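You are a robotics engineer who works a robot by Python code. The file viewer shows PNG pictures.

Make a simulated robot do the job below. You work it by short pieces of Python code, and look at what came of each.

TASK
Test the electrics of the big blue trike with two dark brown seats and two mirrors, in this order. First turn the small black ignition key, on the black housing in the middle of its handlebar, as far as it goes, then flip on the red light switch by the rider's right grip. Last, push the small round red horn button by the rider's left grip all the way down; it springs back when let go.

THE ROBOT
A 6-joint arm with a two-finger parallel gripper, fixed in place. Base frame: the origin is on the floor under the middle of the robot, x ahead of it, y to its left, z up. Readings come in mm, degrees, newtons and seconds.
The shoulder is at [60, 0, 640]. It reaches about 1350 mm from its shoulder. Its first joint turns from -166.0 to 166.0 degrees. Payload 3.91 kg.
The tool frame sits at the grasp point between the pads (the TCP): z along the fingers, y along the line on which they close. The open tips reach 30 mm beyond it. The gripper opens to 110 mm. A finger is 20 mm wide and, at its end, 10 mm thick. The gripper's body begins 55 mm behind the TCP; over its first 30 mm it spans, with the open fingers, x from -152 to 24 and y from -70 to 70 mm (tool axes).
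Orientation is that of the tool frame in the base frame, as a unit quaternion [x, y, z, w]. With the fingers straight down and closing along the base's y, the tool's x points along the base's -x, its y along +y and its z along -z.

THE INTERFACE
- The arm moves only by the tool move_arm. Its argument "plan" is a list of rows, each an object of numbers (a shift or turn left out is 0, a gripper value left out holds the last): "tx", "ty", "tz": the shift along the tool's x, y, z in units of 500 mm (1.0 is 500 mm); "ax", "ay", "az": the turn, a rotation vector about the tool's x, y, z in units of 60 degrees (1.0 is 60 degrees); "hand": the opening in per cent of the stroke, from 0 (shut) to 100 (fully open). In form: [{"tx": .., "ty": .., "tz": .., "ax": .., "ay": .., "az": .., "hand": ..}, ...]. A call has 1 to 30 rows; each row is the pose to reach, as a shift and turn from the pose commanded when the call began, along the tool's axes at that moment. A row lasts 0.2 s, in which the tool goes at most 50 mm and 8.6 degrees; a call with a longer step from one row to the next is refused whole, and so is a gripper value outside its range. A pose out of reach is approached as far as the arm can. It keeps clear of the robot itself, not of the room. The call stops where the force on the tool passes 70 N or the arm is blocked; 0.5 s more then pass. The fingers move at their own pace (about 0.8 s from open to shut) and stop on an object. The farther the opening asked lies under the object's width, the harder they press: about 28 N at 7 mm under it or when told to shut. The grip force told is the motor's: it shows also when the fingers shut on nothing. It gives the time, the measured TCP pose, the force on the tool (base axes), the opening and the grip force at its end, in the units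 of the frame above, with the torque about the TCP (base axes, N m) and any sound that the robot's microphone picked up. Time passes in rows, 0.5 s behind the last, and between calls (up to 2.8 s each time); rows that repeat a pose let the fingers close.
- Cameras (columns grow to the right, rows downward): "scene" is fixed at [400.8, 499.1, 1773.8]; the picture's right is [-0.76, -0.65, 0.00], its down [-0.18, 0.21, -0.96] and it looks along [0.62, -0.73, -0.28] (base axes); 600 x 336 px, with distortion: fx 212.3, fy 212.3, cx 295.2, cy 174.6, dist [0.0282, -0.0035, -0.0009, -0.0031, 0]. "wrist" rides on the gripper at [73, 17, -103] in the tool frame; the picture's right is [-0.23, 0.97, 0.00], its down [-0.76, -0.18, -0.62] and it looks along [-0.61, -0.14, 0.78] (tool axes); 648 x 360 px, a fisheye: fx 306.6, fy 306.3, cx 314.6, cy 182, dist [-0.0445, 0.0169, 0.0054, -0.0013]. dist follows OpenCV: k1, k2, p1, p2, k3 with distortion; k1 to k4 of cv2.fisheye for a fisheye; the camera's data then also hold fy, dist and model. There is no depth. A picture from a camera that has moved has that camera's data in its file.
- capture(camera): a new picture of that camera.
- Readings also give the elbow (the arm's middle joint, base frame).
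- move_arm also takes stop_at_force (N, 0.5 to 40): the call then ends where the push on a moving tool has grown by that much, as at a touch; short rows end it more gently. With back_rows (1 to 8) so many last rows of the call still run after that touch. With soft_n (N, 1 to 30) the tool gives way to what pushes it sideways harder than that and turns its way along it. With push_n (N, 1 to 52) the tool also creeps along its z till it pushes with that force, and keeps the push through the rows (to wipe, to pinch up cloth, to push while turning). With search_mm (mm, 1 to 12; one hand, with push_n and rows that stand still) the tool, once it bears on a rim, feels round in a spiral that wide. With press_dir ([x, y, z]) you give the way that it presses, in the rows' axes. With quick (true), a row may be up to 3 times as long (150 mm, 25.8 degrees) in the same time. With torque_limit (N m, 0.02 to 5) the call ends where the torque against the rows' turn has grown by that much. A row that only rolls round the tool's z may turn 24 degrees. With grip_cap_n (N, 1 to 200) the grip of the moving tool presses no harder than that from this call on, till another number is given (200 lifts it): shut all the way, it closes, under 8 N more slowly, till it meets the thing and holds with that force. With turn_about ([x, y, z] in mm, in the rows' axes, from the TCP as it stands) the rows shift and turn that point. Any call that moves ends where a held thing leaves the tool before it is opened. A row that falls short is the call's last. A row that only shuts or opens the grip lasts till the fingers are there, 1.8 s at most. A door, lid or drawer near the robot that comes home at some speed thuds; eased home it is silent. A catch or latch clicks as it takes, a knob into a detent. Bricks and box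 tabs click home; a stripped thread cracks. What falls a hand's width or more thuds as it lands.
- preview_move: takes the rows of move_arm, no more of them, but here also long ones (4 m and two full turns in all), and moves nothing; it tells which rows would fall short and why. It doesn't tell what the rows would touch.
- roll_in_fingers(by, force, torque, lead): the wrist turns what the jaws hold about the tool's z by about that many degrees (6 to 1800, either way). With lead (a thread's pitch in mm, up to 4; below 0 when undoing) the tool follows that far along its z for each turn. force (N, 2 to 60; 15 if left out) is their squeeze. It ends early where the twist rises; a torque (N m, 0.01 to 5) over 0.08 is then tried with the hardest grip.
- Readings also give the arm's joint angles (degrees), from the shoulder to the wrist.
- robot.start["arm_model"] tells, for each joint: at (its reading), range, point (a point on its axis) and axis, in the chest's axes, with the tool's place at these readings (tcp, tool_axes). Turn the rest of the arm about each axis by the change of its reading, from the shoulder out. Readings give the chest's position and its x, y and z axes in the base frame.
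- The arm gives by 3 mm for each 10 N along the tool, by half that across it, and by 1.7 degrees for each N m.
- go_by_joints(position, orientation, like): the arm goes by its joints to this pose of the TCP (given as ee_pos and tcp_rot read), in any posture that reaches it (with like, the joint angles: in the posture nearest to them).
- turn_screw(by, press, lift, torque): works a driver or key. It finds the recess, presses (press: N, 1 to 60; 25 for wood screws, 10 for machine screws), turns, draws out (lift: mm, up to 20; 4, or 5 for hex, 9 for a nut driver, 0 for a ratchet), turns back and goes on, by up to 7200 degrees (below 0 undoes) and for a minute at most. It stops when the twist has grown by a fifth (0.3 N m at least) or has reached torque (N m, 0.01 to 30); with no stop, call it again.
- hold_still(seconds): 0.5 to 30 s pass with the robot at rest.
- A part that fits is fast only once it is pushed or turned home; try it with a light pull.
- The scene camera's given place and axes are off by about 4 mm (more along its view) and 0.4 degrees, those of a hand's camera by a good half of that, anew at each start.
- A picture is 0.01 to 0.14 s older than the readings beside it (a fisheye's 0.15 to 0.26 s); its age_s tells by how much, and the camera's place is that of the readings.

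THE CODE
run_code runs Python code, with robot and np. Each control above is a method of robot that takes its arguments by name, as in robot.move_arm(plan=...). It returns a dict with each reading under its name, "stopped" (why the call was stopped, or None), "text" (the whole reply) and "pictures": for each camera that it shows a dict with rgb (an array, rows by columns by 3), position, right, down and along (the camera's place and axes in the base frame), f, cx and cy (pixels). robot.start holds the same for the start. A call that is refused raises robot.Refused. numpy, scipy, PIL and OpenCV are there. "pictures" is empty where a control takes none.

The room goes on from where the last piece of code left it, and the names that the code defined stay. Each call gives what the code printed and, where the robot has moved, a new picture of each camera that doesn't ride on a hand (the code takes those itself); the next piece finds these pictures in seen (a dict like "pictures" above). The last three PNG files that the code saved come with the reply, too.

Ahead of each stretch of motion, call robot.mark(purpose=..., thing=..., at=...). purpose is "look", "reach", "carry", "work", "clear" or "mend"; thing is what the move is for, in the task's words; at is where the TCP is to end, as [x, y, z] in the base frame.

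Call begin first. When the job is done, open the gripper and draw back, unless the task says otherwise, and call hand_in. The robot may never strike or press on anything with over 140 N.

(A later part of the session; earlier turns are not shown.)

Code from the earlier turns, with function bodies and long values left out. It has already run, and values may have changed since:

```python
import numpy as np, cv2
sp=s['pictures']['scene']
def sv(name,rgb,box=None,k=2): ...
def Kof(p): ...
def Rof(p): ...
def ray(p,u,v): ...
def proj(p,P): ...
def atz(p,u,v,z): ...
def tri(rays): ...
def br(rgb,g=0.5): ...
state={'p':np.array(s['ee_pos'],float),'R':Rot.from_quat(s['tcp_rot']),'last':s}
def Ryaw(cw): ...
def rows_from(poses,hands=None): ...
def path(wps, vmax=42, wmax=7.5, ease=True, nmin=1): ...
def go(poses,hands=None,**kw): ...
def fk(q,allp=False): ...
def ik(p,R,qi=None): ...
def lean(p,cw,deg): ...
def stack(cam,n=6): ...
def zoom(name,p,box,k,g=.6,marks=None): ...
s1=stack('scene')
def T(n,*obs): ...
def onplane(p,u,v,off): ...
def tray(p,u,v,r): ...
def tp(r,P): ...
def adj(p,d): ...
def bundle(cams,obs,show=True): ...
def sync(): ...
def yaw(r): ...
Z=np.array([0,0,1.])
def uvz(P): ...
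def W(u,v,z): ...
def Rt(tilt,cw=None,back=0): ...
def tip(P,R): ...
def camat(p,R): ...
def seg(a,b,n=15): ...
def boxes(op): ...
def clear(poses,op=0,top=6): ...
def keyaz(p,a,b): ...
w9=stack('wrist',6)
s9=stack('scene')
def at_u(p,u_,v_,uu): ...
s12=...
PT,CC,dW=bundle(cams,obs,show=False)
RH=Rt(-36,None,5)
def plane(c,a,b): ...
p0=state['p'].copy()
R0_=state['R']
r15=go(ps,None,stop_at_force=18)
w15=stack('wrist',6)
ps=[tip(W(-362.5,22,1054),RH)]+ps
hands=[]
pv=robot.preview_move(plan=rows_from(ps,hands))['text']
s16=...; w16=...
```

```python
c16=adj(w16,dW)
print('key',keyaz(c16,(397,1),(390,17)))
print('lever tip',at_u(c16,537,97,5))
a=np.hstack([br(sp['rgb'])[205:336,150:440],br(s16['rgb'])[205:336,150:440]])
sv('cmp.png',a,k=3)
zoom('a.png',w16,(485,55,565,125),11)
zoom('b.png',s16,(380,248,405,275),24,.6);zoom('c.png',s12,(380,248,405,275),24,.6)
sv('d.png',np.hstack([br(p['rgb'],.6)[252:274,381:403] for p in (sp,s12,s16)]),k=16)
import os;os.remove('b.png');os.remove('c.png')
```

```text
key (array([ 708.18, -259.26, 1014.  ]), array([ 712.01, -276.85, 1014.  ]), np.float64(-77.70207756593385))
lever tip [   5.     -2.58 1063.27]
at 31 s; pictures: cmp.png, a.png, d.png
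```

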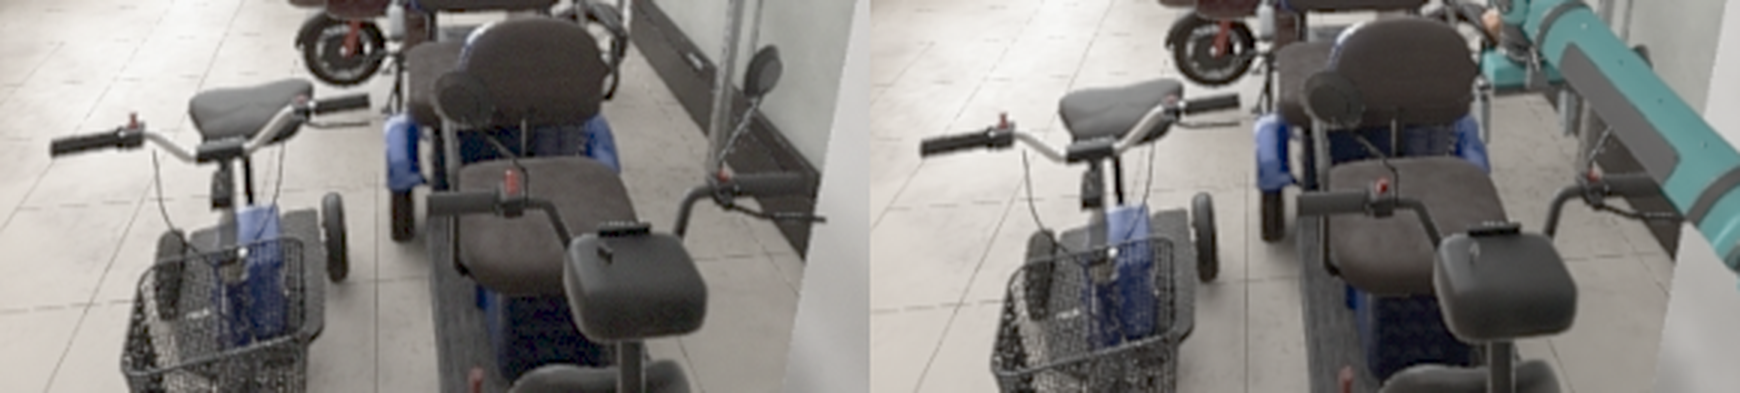

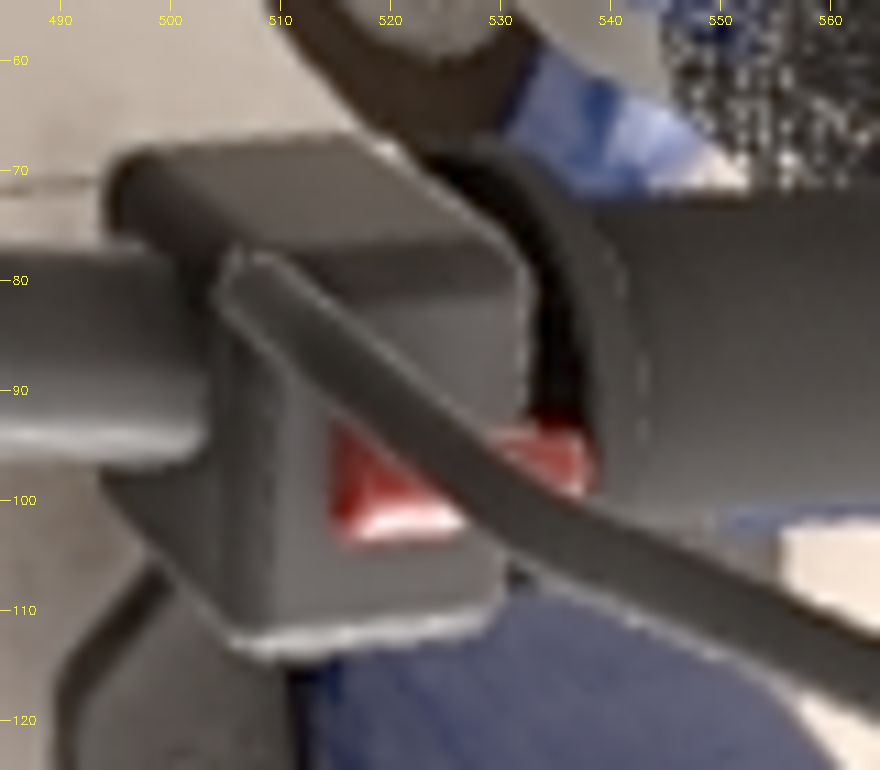

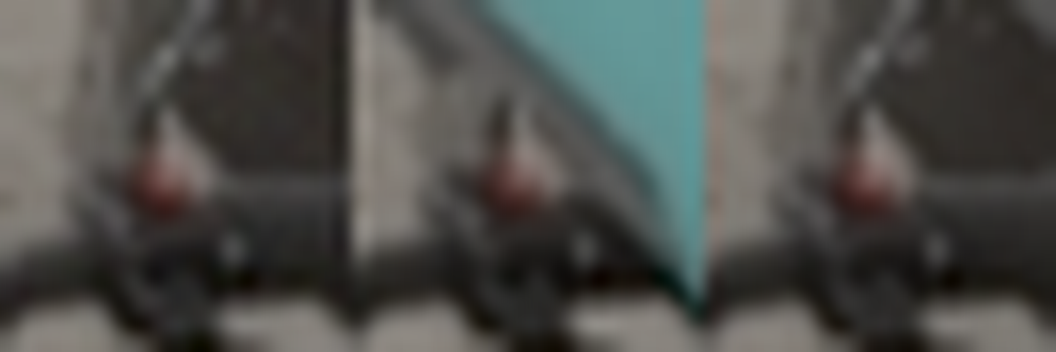

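```python
zoom('a.png',w16,(375,0,415,30),26,.5,marks=proj(c16,seg([708.94,-254.73,1014],[712.1,-278.01,1014],8)))
zoom('b.png',w9,(85,0,125,35),24,.5,marks=proj(adj(w9,dW),seg([708.94,-254.73,1014],[712.1,-278.01,1014],8)))
sv('d.png',np.hstack([br(p['rgb'],.5)[280:298,343:361] for p in (s1,s9,s16)]),k=18)
```

```text
at 31 s; pictures: a.png, b.png, d.png
```

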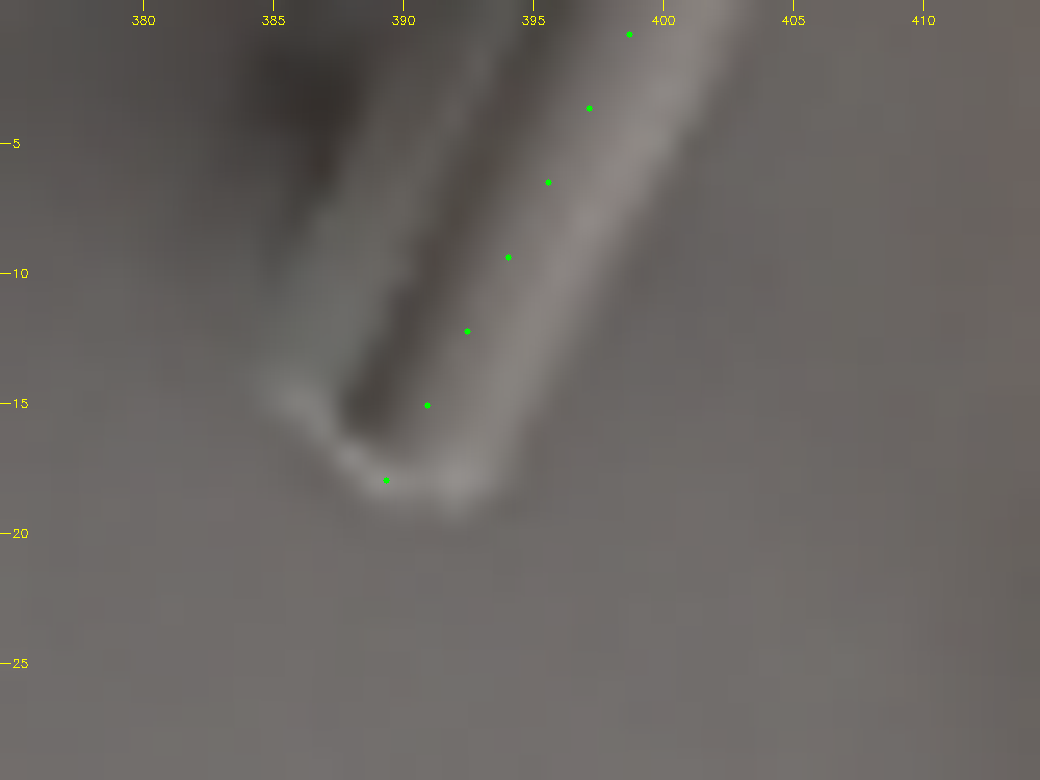

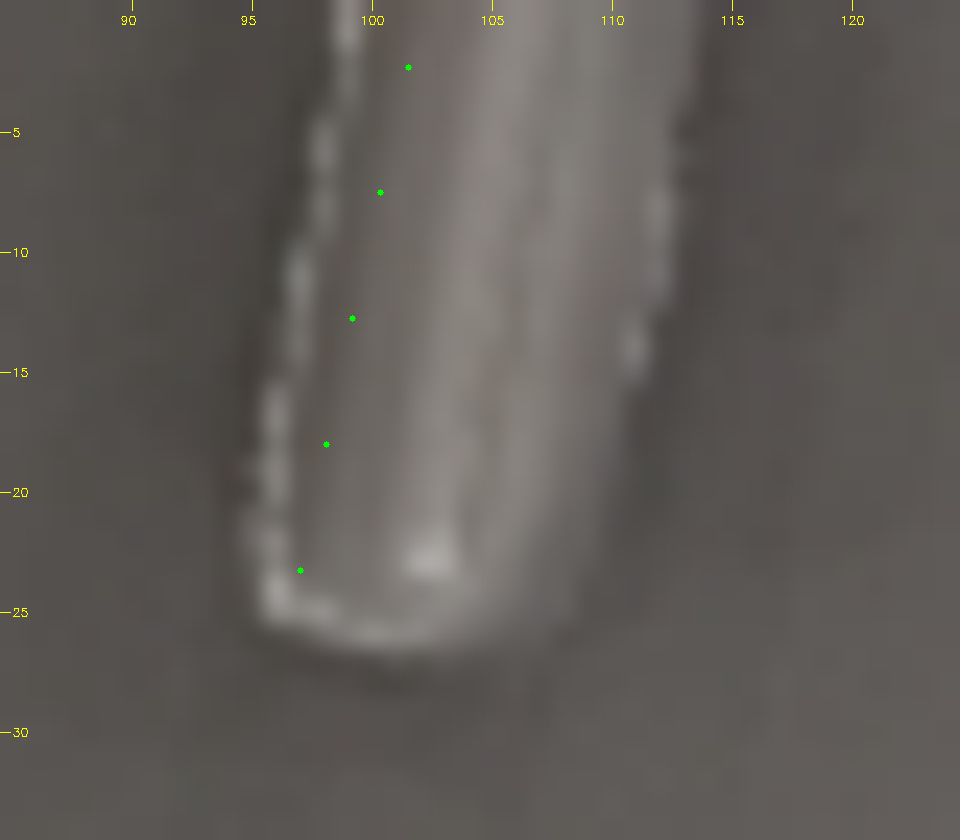

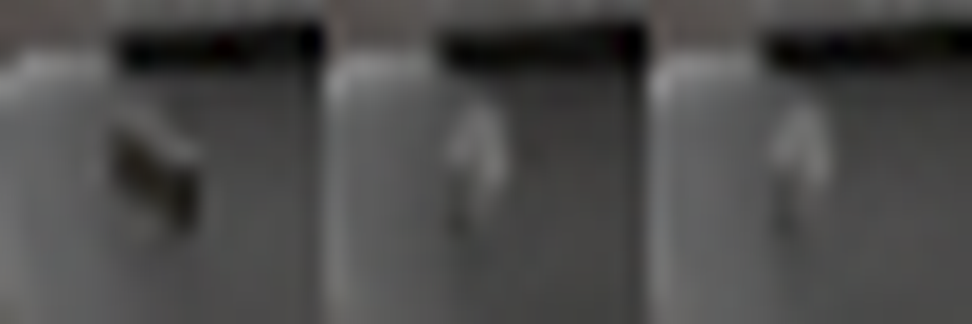

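Request:
hand_in()

```text
Handed in.
```

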